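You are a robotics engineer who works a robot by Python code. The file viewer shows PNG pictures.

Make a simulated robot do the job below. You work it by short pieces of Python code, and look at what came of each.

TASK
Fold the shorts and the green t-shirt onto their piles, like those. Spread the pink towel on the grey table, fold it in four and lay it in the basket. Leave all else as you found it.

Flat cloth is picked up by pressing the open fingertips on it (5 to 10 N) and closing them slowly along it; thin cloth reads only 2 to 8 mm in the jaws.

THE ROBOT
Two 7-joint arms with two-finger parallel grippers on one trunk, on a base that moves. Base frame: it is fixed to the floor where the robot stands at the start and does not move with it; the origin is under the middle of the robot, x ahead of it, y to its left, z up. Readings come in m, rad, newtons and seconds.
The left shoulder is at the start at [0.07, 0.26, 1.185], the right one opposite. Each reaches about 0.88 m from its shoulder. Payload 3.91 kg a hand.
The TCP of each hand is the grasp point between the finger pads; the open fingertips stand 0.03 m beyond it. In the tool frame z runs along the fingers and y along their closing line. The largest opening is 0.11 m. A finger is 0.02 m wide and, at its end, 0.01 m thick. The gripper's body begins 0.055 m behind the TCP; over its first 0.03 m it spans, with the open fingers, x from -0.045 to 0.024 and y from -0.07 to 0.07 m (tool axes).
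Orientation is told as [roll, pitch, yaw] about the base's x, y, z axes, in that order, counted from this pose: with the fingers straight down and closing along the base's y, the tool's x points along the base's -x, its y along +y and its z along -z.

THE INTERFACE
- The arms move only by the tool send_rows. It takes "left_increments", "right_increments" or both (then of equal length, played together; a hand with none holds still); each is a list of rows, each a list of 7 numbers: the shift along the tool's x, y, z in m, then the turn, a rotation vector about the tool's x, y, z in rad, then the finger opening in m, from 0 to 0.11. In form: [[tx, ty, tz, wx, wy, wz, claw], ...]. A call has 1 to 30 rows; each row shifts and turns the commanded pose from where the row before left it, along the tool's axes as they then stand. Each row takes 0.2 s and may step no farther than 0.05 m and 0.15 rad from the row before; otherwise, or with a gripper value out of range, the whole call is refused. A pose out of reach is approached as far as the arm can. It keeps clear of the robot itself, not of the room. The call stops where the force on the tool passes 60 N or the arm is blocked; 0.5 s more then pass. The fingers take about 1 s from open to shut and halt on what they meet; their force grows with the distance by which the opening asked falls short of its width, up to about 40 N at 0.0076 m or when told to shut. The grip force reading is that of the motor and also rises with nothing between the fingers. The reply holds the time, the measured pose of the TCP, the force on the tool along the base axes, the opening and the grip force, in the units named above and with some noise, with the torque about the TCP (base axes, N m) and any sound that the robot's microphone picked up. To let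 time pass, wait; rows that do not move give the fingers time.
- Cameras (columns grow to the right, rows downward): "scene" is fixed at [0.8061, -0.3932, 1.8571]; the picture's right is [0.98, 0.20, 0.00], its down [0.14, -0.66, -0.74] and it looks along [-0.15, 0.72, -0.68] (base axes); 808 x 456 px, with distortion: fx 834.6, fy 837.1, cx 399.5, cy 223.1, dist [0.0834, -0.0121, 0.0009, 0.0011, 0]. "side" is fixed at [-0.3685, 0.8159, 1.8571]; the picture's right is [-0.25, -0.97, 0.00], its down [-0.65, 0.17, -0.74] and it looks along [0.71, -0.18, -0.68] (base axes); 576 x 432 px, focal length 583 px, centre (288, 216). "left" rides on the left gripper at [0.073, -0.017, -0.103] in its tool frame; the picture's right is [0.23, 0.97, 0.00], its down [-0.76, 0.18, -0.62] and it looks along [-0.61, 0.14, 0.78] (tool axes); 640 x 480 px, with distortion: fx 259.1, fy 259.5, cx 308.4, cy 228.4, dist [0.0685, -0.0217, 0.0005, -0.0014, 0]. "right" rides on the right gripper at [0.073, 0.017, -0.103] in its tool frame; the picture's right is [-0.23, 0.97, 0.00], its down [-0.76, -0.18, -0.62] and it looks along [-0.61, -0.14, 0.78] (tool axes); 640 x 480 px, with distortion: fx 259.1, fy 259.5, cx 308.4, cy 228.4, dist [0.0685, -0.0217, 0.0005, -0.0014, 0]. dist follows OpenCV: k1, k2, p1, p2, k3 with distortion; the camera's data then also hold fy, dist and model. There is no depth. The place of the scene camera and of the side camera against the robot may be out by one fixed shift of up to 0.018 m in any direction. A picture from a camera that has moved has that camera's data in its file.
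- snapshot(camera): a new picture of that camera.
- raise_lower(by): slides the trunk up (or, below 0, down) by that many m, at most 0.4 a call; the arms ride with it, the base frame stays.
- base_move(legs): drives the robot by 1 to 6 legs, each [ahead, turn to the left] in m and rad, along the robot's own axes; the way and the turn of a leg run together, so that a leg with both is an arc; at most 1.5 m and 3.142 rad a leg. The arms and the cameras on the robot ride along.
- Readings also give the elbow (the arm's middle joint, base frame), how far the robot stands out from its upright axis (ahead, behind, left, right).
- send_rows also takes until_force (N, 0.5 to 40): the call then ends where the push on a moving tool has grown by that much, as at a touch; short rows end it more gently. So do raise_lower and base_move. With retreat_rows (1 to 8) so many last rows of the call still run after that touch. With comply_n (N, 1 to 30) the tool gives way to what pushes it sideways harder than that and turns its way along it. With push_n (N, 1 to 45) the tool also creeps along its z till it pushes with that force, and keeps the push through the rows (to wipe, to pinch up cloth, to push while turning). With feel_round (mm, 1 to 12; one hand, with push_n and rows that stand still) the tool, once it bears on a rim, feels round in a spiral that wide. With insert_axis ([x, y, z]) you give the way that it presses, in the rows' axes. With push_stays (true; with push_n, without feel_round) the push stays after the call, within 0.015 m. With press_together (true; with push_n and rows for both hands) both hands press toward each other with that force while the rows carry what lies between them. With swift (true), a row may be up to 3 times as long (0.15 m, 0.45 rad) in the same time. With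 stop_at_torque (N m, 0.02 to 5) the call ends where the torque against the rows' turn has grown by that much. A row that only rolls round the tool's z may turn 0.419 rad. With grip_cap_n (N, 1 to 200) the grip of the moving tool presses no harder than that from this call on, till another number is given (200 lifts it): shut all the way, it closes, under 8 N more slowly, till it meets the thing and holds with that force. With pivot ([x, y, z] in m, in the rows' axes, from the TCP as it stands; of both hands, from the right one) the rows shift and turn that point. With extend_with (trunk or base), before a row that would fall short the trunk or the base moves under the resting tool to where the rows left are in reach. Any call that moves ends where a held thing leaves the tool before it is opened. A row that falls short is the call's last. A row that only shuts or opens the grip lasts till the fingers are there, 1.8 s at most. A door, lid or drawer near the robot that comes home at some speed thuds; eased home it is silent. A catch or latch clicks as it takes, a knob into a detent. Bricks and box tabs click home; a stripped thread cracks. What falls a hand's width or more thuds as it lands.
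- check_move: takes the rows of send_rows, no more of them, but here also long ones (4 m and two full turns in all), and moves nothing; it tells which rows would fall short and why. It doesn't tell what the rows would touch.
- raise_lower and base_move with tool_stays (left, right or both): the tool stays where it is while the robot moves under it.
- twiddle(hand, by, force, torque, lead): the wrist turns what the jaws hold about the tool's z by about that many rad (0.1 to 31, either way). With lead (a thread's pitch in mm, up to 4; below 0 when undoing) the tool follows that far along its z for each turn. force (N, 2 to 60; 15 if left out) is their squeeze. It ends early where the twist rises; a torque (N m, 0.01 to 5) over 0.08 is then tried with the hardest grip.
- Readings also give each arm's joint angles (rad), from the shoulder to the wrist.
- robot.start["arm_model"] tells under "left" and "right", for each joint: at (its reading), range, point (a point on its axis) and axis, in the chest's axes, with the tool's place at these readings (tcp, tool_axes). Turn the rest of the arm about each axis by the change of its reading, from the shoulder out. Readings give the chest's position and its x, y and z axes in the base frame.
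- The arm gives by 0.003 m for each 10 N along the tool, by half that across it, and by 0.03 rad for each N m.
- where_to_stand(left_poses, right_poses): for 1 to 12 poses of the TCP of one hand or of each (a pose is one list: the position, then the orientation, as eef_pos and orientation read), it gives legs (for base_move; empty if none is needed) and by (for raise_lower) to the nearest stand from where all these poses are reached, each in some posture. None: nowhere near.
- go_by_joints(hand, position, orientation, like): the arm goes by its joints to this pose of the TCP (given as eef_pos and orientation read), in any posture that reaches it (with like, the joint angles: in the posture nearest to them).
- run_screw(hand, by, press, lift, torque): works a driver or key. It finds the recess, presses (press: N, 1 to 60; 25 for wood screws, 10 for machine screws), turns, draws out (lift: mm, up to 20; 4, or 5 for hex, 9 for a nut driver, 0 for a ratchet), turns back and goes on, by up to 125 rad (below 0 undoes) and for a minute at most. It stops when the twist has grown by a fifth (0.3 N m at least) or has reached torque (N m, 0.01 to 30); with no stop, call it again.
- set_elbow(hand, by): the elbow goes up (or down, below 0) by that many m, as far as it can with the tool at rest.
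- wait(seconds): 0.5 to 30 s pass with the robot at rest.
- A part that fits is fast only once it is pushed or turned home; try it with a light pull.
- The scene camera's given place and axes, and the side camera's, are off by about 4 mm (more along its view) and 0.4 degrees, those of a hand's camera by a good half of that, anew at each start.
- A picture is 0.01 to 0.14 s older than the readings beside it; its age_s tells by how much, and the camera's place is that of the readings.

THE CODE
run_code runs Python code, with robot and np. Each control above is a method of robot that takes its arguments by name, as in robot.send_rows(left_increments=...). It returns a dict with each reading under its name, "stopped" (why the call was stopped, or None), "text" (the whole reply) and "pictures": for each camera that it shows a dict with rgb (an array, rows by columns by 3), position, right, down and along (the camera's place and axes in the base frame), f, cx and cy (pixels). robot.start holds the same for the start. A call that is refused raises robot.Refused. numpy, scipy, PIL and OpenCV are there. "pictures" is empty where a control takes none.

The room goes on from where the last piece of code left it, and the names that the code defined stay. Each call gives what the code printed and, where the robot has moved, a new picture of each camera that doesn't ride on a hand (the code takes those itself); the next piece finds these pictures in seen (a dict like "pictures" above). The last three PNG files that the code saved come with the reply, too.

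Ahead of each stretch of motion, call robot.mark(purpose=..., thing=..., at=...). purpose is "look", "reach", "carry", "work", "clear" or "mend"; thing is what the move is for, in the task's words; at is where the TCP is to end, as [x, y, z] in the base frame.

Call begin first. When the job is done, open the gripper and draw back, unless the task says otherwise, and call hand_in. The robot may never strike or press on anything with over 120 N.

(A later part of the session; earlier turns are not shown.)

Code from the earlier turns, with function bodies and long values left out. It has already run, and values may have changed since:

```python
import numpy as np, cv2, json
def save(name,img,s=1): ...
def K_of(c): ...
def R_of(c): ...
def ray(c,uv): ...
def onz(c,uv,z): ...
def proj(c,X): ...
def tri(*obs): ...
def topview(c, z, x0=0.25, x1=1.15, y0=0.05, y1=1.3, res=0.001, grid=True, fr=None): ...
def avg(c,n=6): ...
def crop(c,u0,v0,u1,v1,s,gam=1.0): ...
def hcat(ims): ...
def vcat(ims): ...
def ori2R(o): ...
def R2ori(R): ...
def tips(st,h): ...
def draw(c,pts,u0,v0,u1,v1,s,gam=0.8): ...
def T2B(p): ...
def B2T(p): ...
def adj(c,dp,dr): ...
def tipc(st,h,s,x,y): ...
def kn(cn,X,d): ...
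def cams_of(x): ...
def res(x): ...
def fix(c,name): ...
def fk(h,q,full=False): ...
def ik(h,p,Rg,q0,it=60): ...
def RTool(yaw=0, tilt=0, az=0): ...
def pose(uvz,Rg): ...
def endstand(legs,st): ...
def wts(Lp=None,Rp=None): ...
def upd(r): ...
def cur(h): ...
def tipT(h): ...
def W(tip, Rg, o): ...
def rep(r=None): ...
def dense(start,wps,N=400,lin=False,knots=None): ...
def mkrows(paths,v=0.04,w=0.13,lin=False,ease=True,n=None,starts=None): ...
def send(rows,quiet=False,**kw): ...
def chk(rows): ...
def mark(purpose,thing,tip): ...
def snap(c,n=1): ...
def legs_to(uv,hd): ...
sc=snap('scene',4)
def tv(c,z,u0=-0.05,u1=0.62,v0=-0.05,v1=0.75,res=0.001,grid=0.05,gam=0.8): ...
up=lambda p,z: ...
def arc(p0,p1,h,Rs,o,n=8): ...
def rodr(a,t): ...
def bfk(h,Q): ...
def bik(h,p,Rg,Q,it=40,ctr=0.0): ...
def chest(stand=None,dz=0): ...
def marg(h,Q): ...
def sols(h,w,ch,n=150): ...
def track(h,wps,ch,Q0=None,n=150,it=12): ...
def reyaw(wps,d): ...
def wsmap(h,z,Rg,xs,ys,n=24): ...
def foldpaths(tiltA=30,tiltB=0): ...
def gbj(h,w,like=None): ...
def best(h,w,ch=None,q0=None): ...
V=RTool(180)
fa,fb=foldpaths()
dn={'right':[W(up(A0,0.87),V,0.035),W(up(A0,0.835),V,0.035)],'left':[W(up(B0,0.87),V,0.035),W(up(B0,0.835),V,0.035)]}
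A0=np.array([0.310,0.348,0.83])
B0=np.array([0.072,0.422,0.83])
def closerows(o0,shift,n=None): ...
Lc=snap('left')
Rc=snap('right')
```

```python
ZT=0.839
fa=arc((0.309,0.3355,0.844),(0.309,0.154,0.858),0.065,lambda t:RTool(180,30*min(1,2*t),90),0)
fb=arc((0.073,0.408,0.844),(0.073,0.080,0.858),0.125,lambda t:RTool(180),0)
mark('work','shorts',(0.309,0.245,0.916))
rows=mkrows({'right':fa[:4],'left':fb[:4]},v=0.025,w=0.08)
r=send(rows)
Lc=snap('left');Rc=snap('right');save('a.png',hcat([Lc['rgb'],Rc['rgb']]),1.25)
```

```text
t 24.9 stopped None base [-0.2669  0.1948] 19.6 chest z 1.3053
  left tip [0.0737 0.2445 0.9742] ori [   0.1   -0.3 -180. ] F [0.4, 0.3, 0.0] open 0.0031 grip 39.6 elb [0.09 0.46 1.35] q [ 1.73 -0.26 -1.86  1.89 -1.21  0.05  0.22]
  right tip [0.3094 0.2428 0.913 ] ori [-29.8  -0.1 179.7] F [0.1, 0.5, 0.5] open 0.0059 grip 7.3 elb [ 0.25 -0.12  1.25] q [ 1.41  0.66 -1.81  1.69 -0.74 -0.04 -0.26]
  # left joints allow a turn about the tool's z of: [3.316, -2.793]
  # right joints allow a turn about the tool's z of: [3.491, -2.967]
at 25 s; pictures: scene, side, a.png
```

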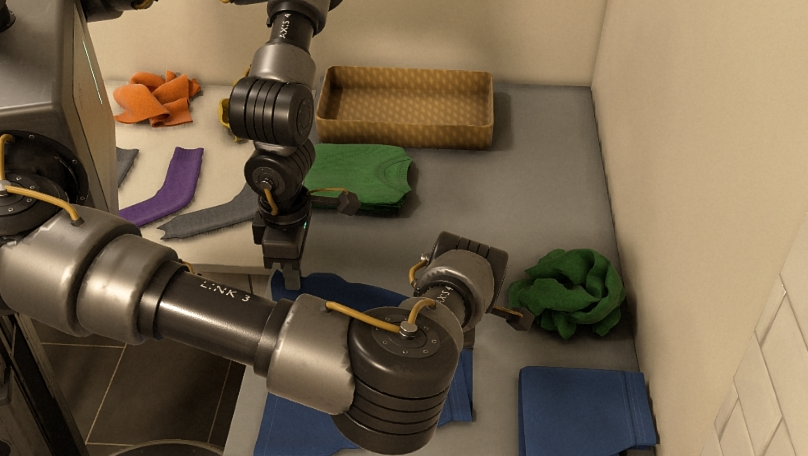

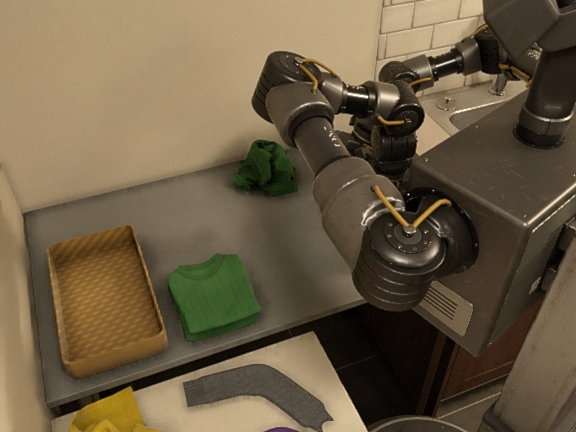

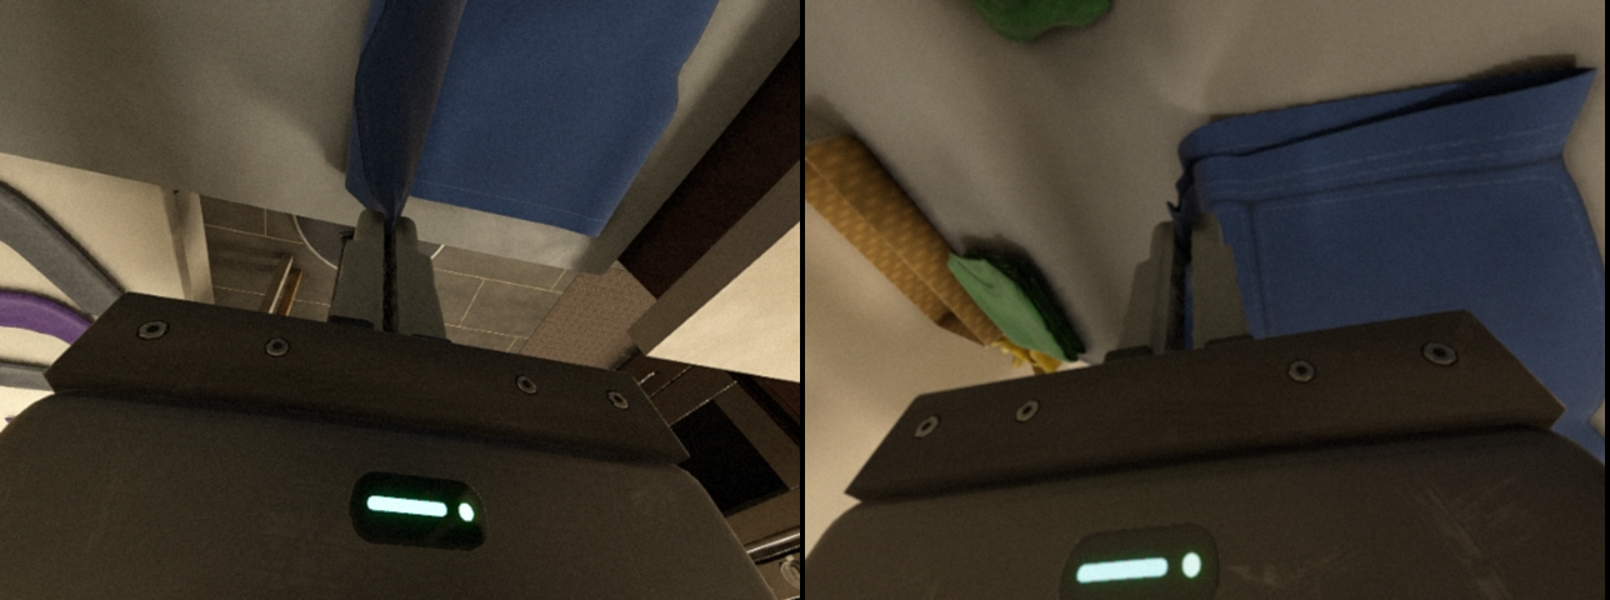

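```python
r=upd(robot.base_move(legs=[[0.0,float(np.radians(-28.5))]],tool_stays='both'));rep()
rows=mkrows({'right':fa[4:],'left':fb[4:]},v=0.025,w=0.08)
chk(rows)
Lc=snap('left');Rc=snap('right');save('a.png',hcat([tv(Lc,0.845,0.0,0.4,0.0,0.35,res=.0005),tv(Rc,0.845,0.0,0.4,0.0,0.35,res=.0005)]))
```

```text
t 30.1 stopped None base [-0.2693  0.1975] -9.3 chest z 1.3041
  left tip [0.0738 0.2426 0.9734] ori [  0.1  -0.4 179.6] F [0.4, 0.0, 0.0] open 0.0031 grip 39.6 elb [0.22 0.41 1.35] q [ 1.72  0.16 -1.92  2.37 -1.23 -0.12  0.74]
  right tip [0.3099 0.2407 0.9131] ori [-29.7  -0.2 179.4] F [-0.3, -0.1, 0.1] open 0.0059 grip 8.0 elb [ 0.13 -0.05  1.24] q [ 1.44 -0.13 -1.88  0.96 -0.81  0.33 -0.52]
check(11 rows,/1): every row is in reach
at 30 s; pictures: scene, side, a.png
```

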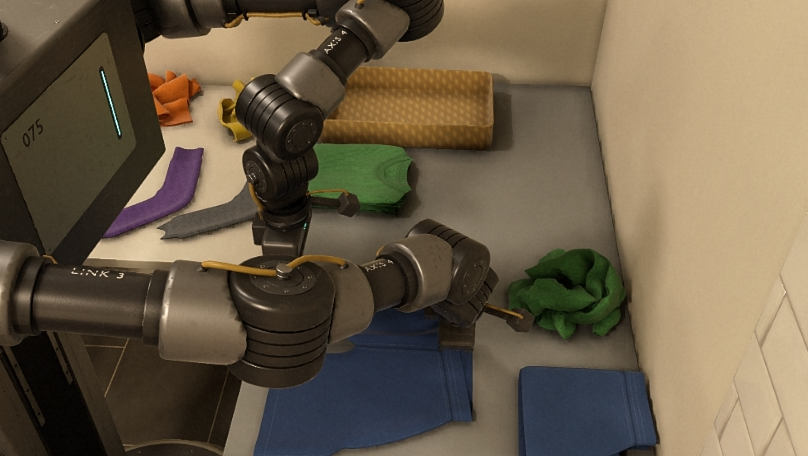

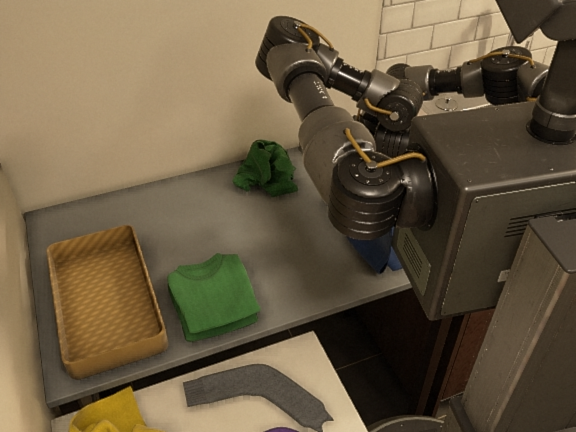

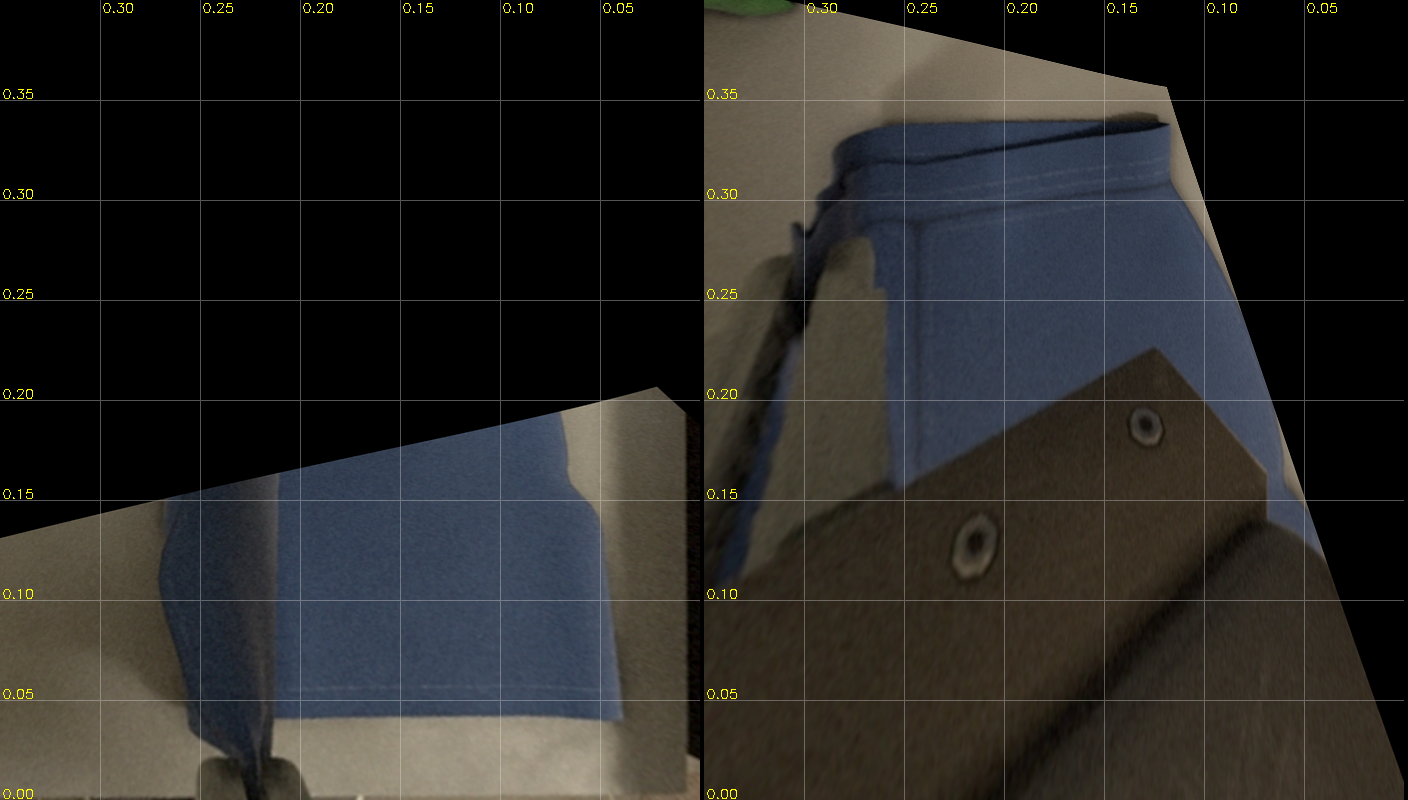

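```python
fa=arc((0.309,0.3355,0.844),(0.311,0.152,0.858),0.065,lambda t:RTool(180,30*min(1,2*t),90),0)
fb=arc((0.073,0.408,0.844),(0.076,0.076,0.858),0.125,lambda t:RTool(180),0)
mark('work','shorts',(0.311,0.152,0.858))
send(mkrows({'right':fa[4:],'left':fb[4:]},v=0.025,w=0.08))
Lc=snap('left');Rc=snap('right');save('a.png',hcat([crop(Lc,0,0,640,330,1.3),crop(Rc,0,0,640,330,1.3)]))
```

```text
t 32.9 stopped None base [-0.2693  0.1975] -9.2 chest z 1.3036
  left tip [0.0763 0.0761 0.8581] ori [  -0.1    0.2 -179.8] F [1.9, 1.1, 0.4] open 0.0031 grip 40.0 elb [0.17 0.26 1.26] q [ 1.48 -0.26 -2.04  1.67 -1.14 -0.14  0.51]
  right tip [0.3105 0.1519 0.8583] ori [ -30.1   -0.3 -180. ] F [-1.5, -1.5, 0.6] open 0.0059 grip 8.2 elb [ 0.12 -0.12  1.21] q [ 1.36  0.04 -1.92  0.99 -0.75  0.36 -0.66]
  # left joints allow a turn about the tool's z of: [3.665, -2.618]
  # right joints allow a turn about the tool's z of: [4.887, -2.793]
at 33 s; pictures: scene, side, a.png
```

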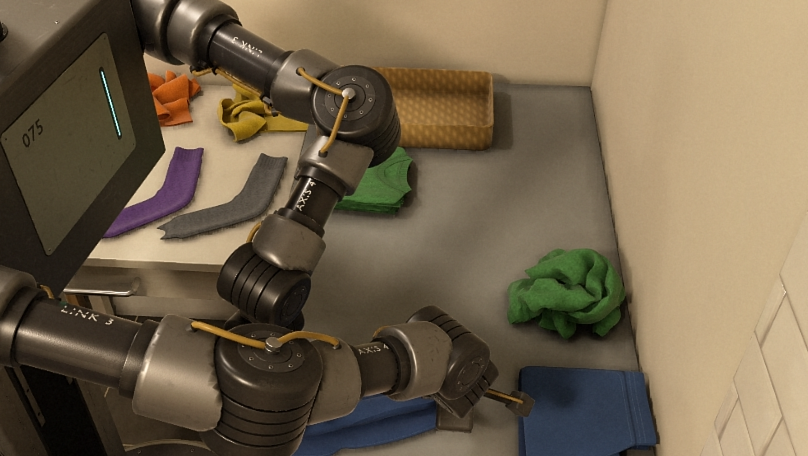

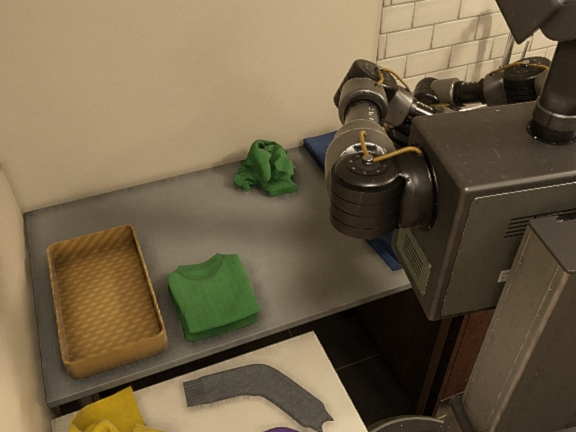

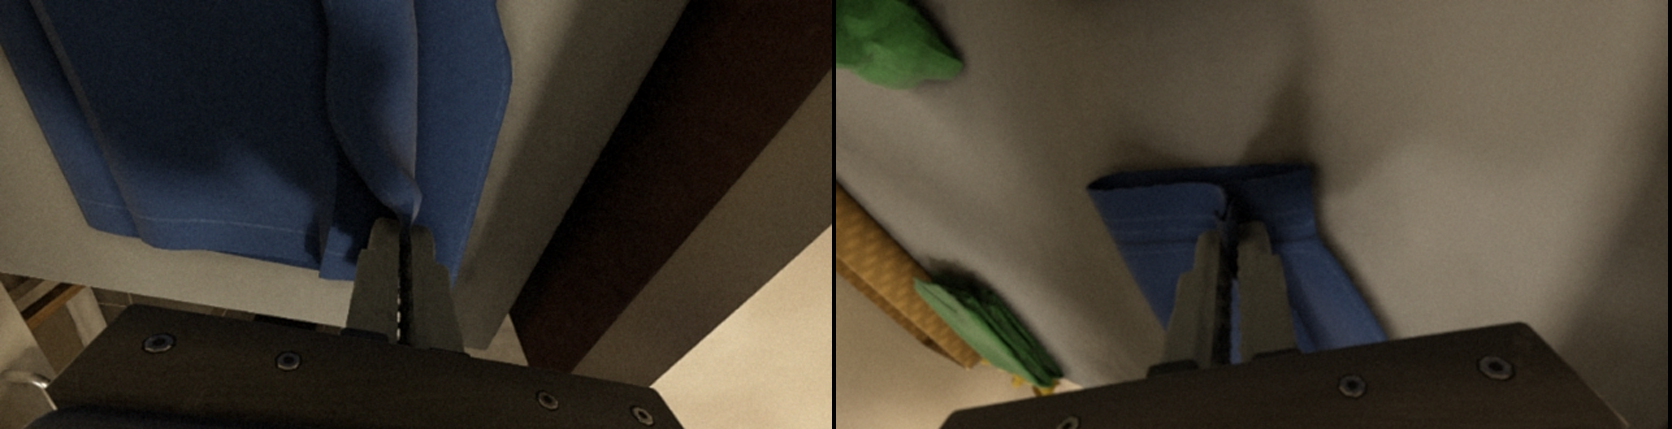

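```python
Lc=snap('left',5);Rc=snap('right',5);sc=snap('scene',3)
save('a.png',hcat([tv(Lc,0.85,0.0,0.2,0.0,0.28,res=.00035,gam=.55),tv(Rc,0.85,0.2,0.4,0.0,0.28,res=.00035,gam=.55)]))
save('b.png',hcat([crop(Lc,180,0,460,260,3,.55),crop(Rc,180,60,460,300,2.8,.55)]))
save('c.png',crop(sc,280,370,500,456,6,.6))
```

```text
at 33 s; pictures: a.png, b.png, c.png
```

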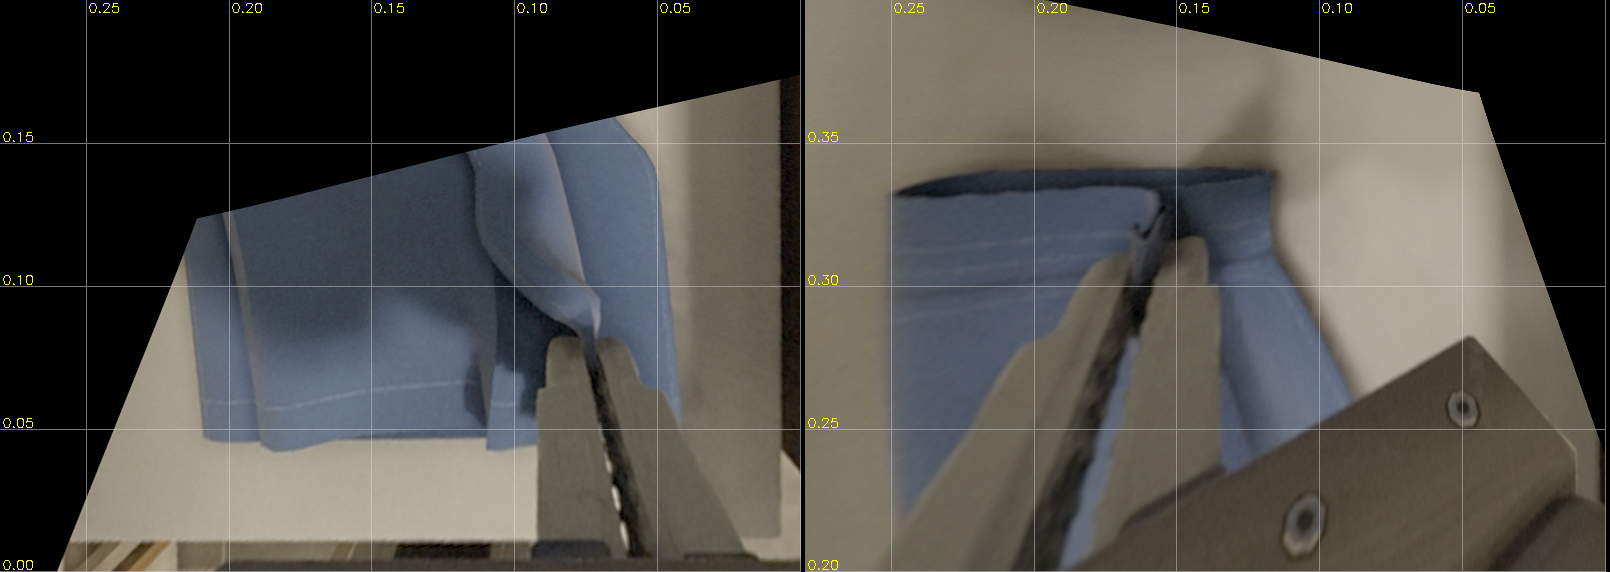

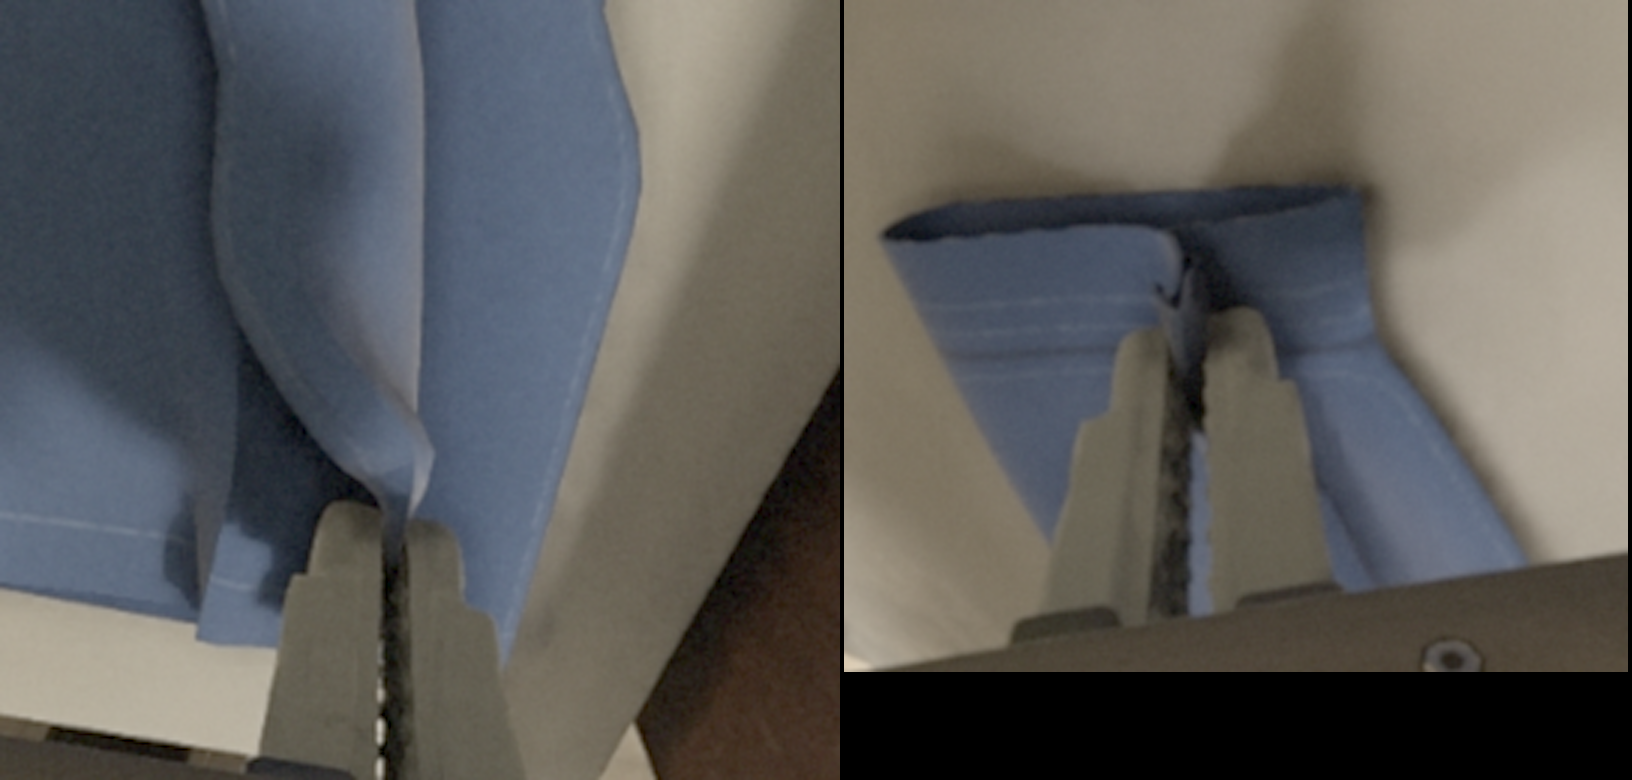

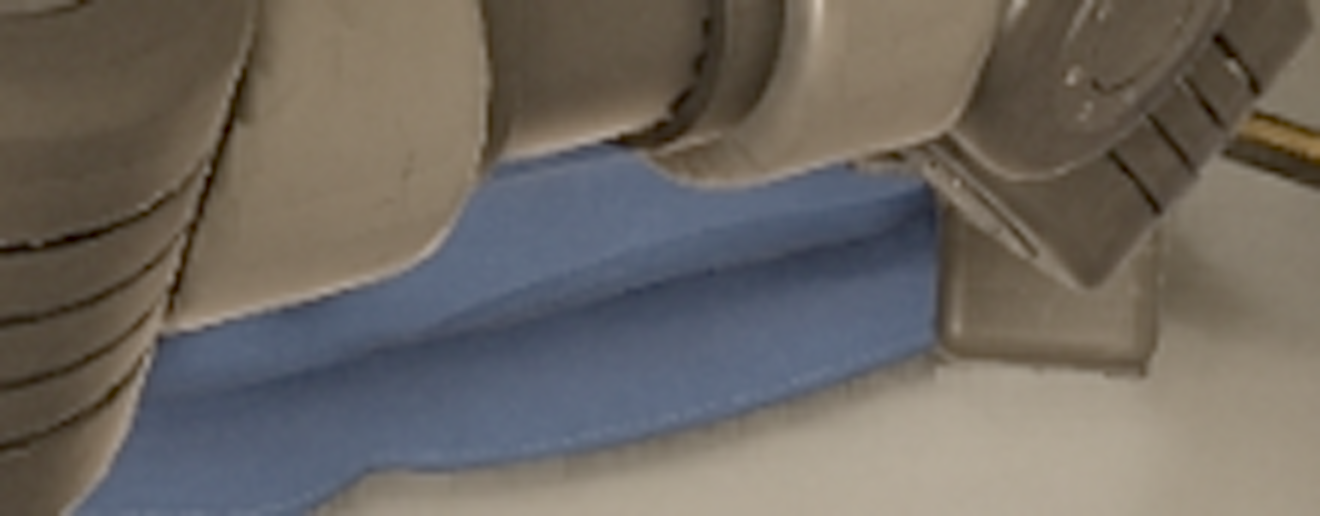

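```python
mark('clear','shorts',(0.32,0.12,0.93))
RA=RTool(180,30,90)
rows=mkrows({'right':[W((0.311,0.143,0.86),RA,0.025),W((0.313,0.122,0.878),RTool(180,26,90),0.04),W((0.32,0.115,0.93),RTool(180,15,90),0.045)],
             'left':[W((0.076,0.070,0.861),V,0.022),W((0.076,0.062,0.882),V,0.035),W((0.085,0.075,0.95),V,0.04)]},v=0.012,w=0.08)
chk(rows);send(rows)
Lc=snap('left',2);Rc=snap('right',2);save('a.png',hcat([crop(Lc,0,0,640,330,1.3,.6),crop(Rc,0,0,640,330,1.3,.6)]))
```

```text
check(11 rows,/1): every row is in reach
t 35.6 stopped None base [-0.2693  0.1975] -9.2 chest z 1.3036
  left tip [0.0853 0.0752 0.9497] ori [  0.   -0.3 179.9] F [0.1, 0.1, 0.2] open 0.0382 grip 0.1 elb [0.18 0.28 1.32] q [ 1.65 -0.21 -1.87  1.79 -1.24  0.01  0.58]
  right tip [0.3203 0.1156 0.9295] ori [-15.1   0.3 180. ] F [0.2, -0.1, 0.3] open 0.0433 grip 0.1 elb [ 0.14 -0.1   1.29] q [ 1.56 -0.01 -1.96  1.08 -0.99  0.32 -0.56]
  # left joints allow a turn about the tool's z of: [3.665, -2.443]
  # right joints allow a turn about the tool's z of: [3.84, -2.793]
at 36 s; pictures: scene, side, a.png
```

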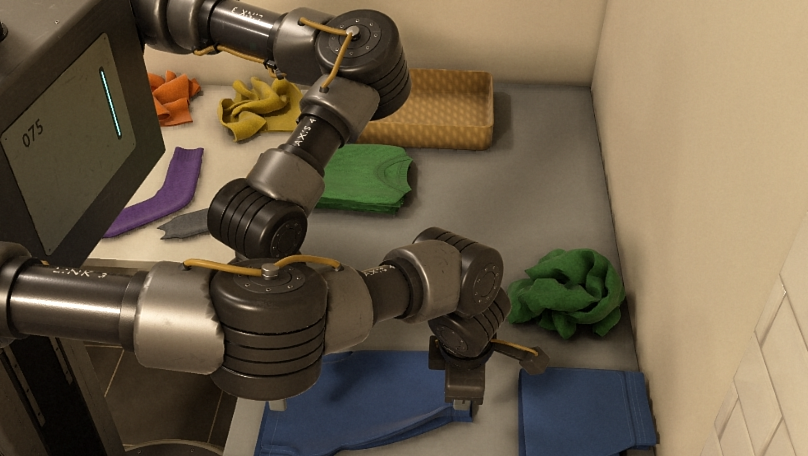

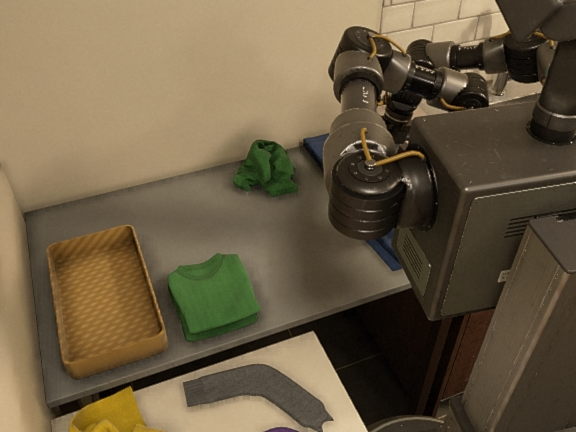

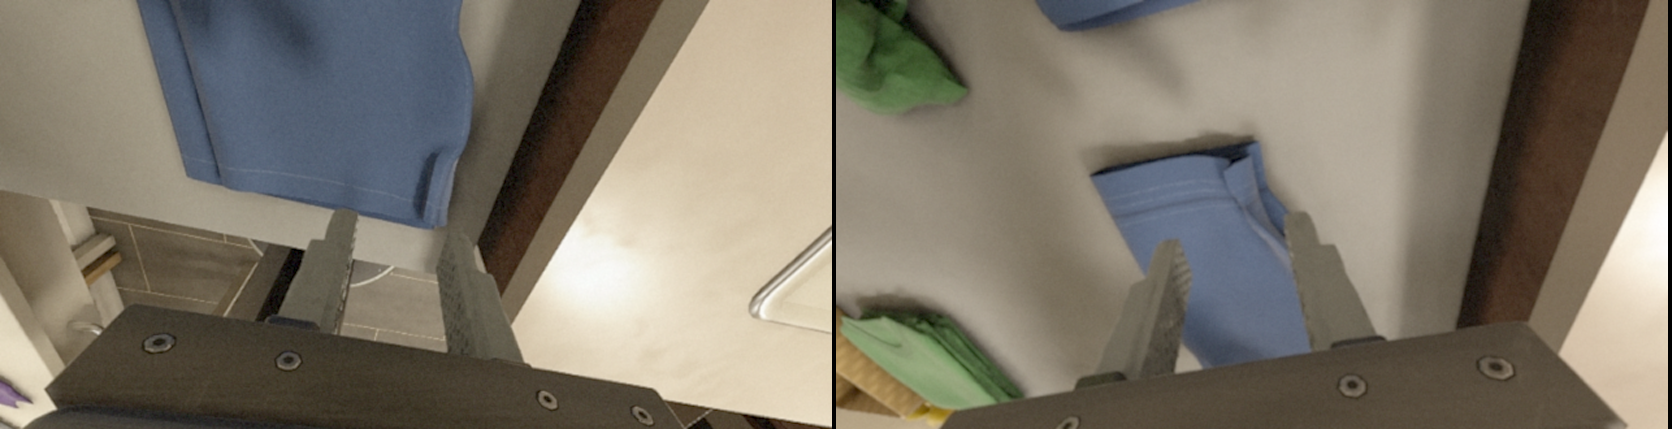

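```python
Lc=snap('left',5);Rc=snap('right',5);sc=snap('scene',3)
save('a.png',hcat([tv(Lc,0.85,0.0,0.22,0.0,0.28,res=.00035,gam=.55),tv(Rc,0.85,0.18,0.46,0.0,0.28,res=.00035,gam=.55)]))
save('b.png',hcat([crop(Lc,240,40,400,200,5,.55),crop(Rc,190,80,370,240,5,.55)]))
save('c.png',crop(sc,250,340,500,456,6,.6))
```

```text
at 36 s; pictures: a.png, b.png, c.png
```

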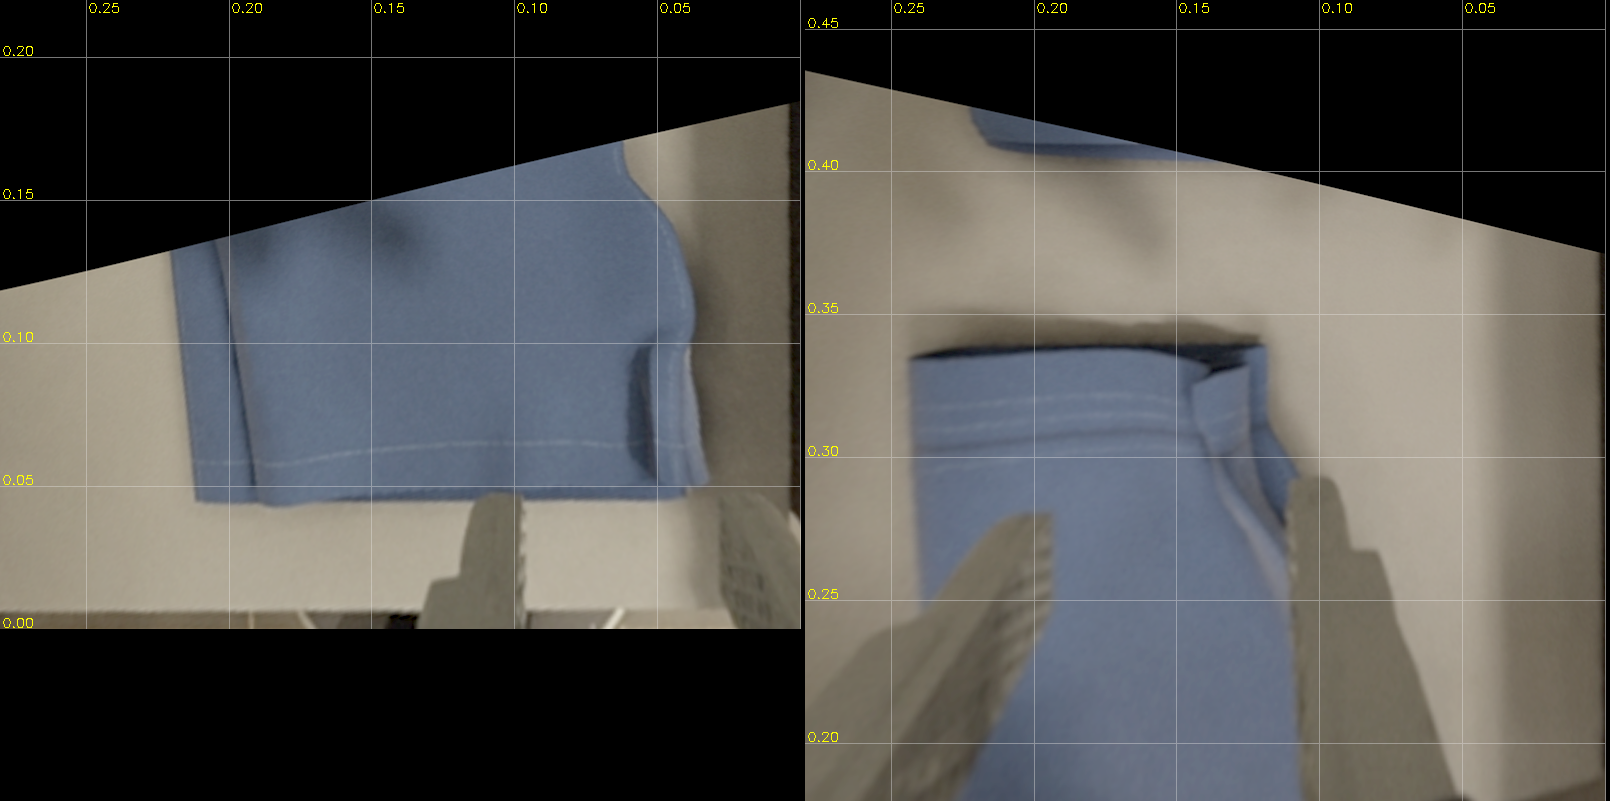

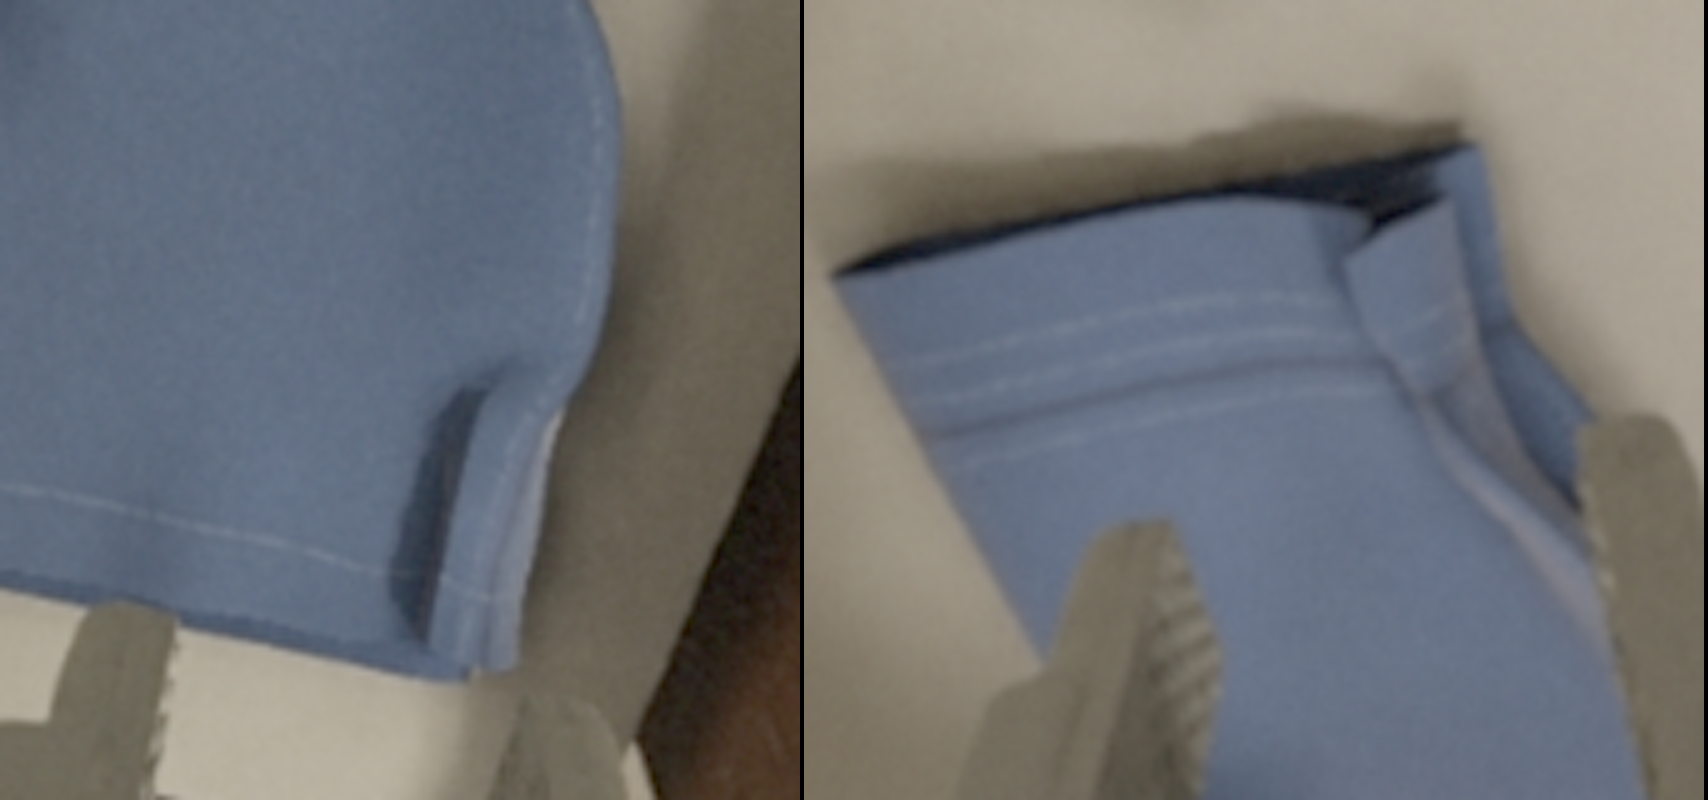

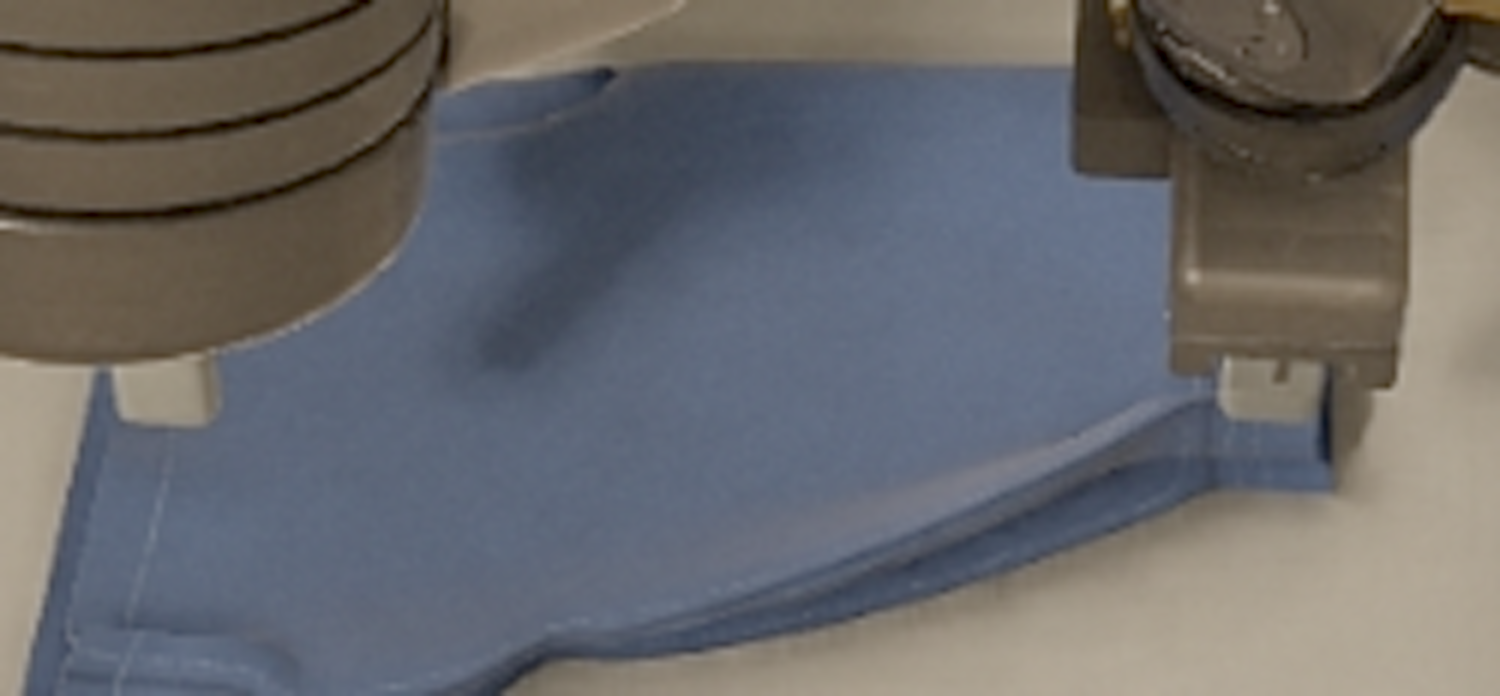

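```python
RW=RTool(270,9,180)
G=np.array([0.3235,0.161,0.846])
paths={'right':[W((0.30,0.04,1.01),RTool(175),0.045),W((0.22,-0.08,1.06),RTool(165),0.045),W((0.12,-0.16,1.08),RTool(160),0.045)],
       'left':[W((0.11,0.15,0.965),RTool(205),0.038),W((0.22,0.20,0.955),RTool(245,4,180),0.038),W((0.330,0.161,0.89),RW,0.038)]}
rows=mkrows(paths);r=chk(rows)
if 'every row' in r['text']:
    mark('reach','shorts',G);send(rows)
    Lc=snap('left',3);sc=snap('scene',3);save('a.png',hcat([tv(Lc,0.85,0.2,0.45,0.0,0.3,res=.0004,gam=.6),tv(sc,0.85,0.0,0.62,0.0,0.35,res=.0008,gam=.6)]))
```

```text
check(14 rows,/1): every row is in reach
t 38.9 stopped None base [-0.2693  0.1975] -9.2 chest z 1.3041
  left tip [0.3293 0.1598 0.8904] ori [ -9.   -0.1 -90. ] F [-0.3, 0.1, 0.2] open 0.0382 grip 0.0 elb [0.19 0.3  1.26] q [ 1.51 -0.14 -2.16  0.73 -1.19  0.52  1.1 ]
  right tip [ 0.1196 -0.1604  1.0815] ori [  0.2   0.1 160. ] F [0.2, 0.0, 0.0] open 0.0433 grip 0.1 elb [-0.02 -0.35  1.44] q [ 2.09  0.74 -2.05  2.18 -1.26  0.24  0.01]
  # left joints allow a turn about the tool's z of: [4.538, -2.269]
  # right joints allow a turn about the tool's z of: [2.967, -2.967]
at 39 s; pictures: scene, side, a.png
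```

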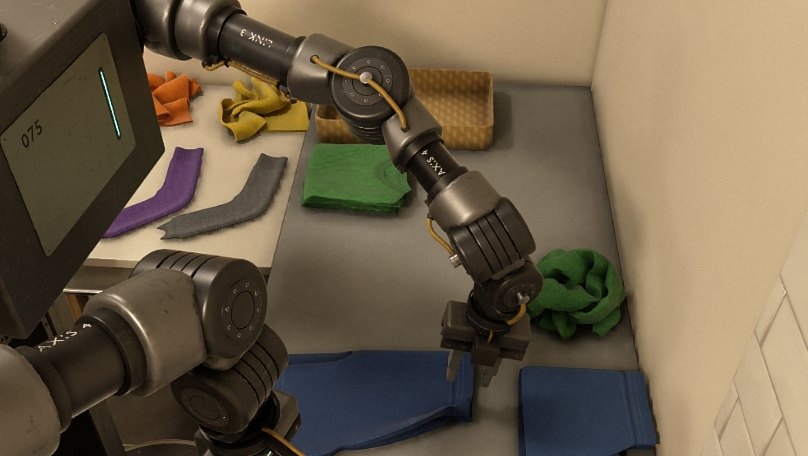

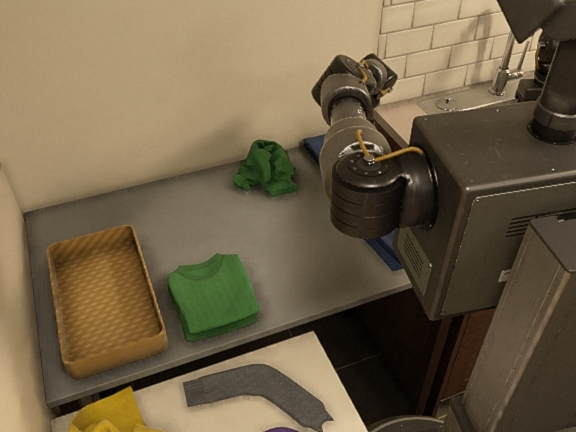

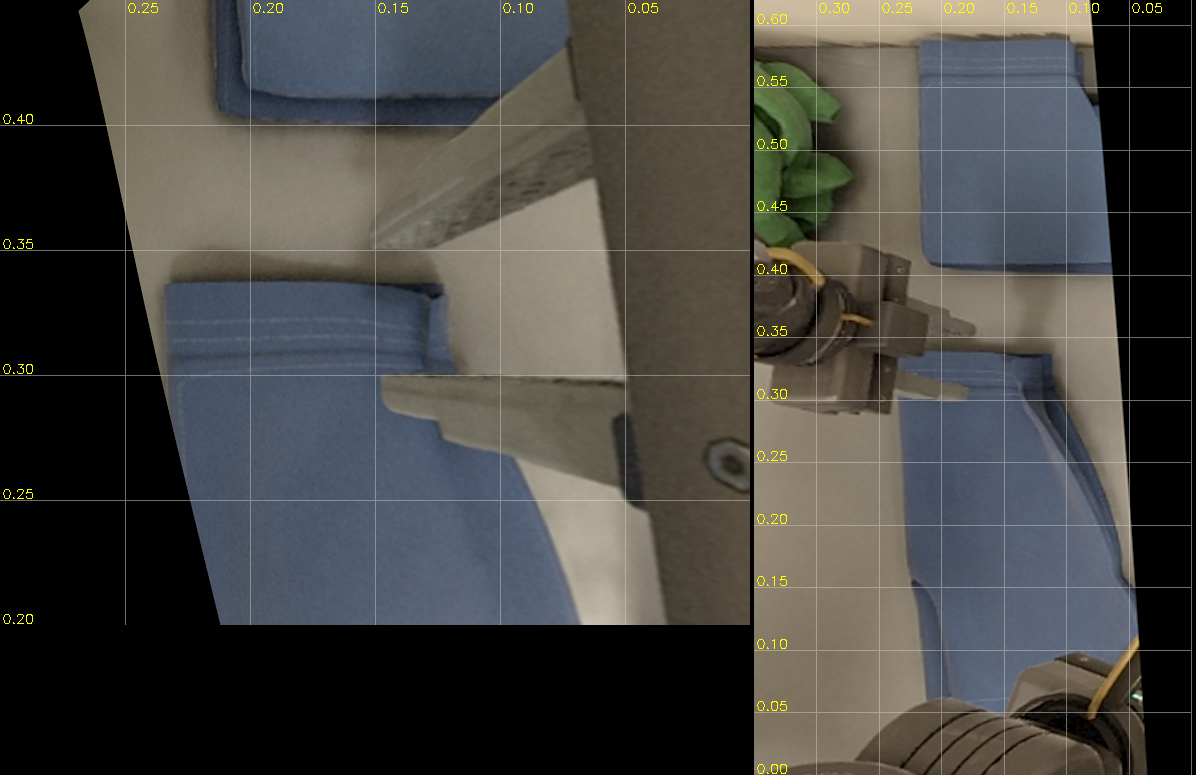

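```python
G=np.array([0.3225,0.160,0.846])
send(mkrows({'left':[W(G+[0.001,0,0.008],RW,0.038)]},v=0.02),quiet=True)
r=send({'left':[[0,0,0.002,0,0,0,0.038]]*3+[[0,0,0,0,0,0,0.038]]*2},push_n=8)
L1=snap('left')
r=send({'left':closerows(0.038,-0.010)+[[0,0,0,0,0,0,0]]},push_n=8)
Lc=snap('left',3);sc=snap('scene',3);save('a.png',hcat([crop(L1,180,60,460,300,2.8,.6),crop(Lc,180,60,460,300,2.8,.6)]));save('b.png',crop(sc,400,340,540,456,7,.6))
```

```text
t 41.1 stopped None base [-0.2693  0.1975] -9.2 chest z 1.304
  left tip [0.3232 0.1602 0.8443] ori [ -8.4  -0.1 -90.1] F [-1.5, 0.1, 11.2] open 0.0378 grip 0.1 elb [0.18 0.3  1.23] q [ 1.42 -0.17 -2.2   0.65 -1.13  0.5   1.09]
  right tip [ 0.1188 -0.1597  1.0811] ori [  0.3   0.1 160. ] F [-0.1, -0.4, 0.2] open 0.0433 grip 0.0 elb [-0.01 -0.35  1.44] q [ 2.08  0.73 -2.05  2.18 -1.26  0.24  0.01]
  # left joints allow a turn about the tool's z of: [4.363, -2.269]
t 43.5 stopped None base [-0.2693  0.1975] -9.2 chest z 1.304
  left tip [0.3132 0.16   0.8466] ori [ -8.8  -0.2 -89.8] F [1.9, 0.6, 7.9] open 0.0101 grip 39.1 elb [0.19 0.31 1.23] q [ 1.43 -0.13 -2.14  0.74 -1.14  0.43  1.13]
  right tip [ 0.1192 -0.1596  1.0813] ori [  0.3   0.  160. ] F [-0.1, -0.5, 0.1] open 0.0433 grip 0.0 elb [-0.01 -0.35  1.44] q [ 2.08  0.73 -2.05  2.18 -1.26  0.24  0.01]
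  # left joints allow a turn about the tool's z of: [4.538, -2.618]
at 44 s; pictures: scene, side, a.png, b.png
```

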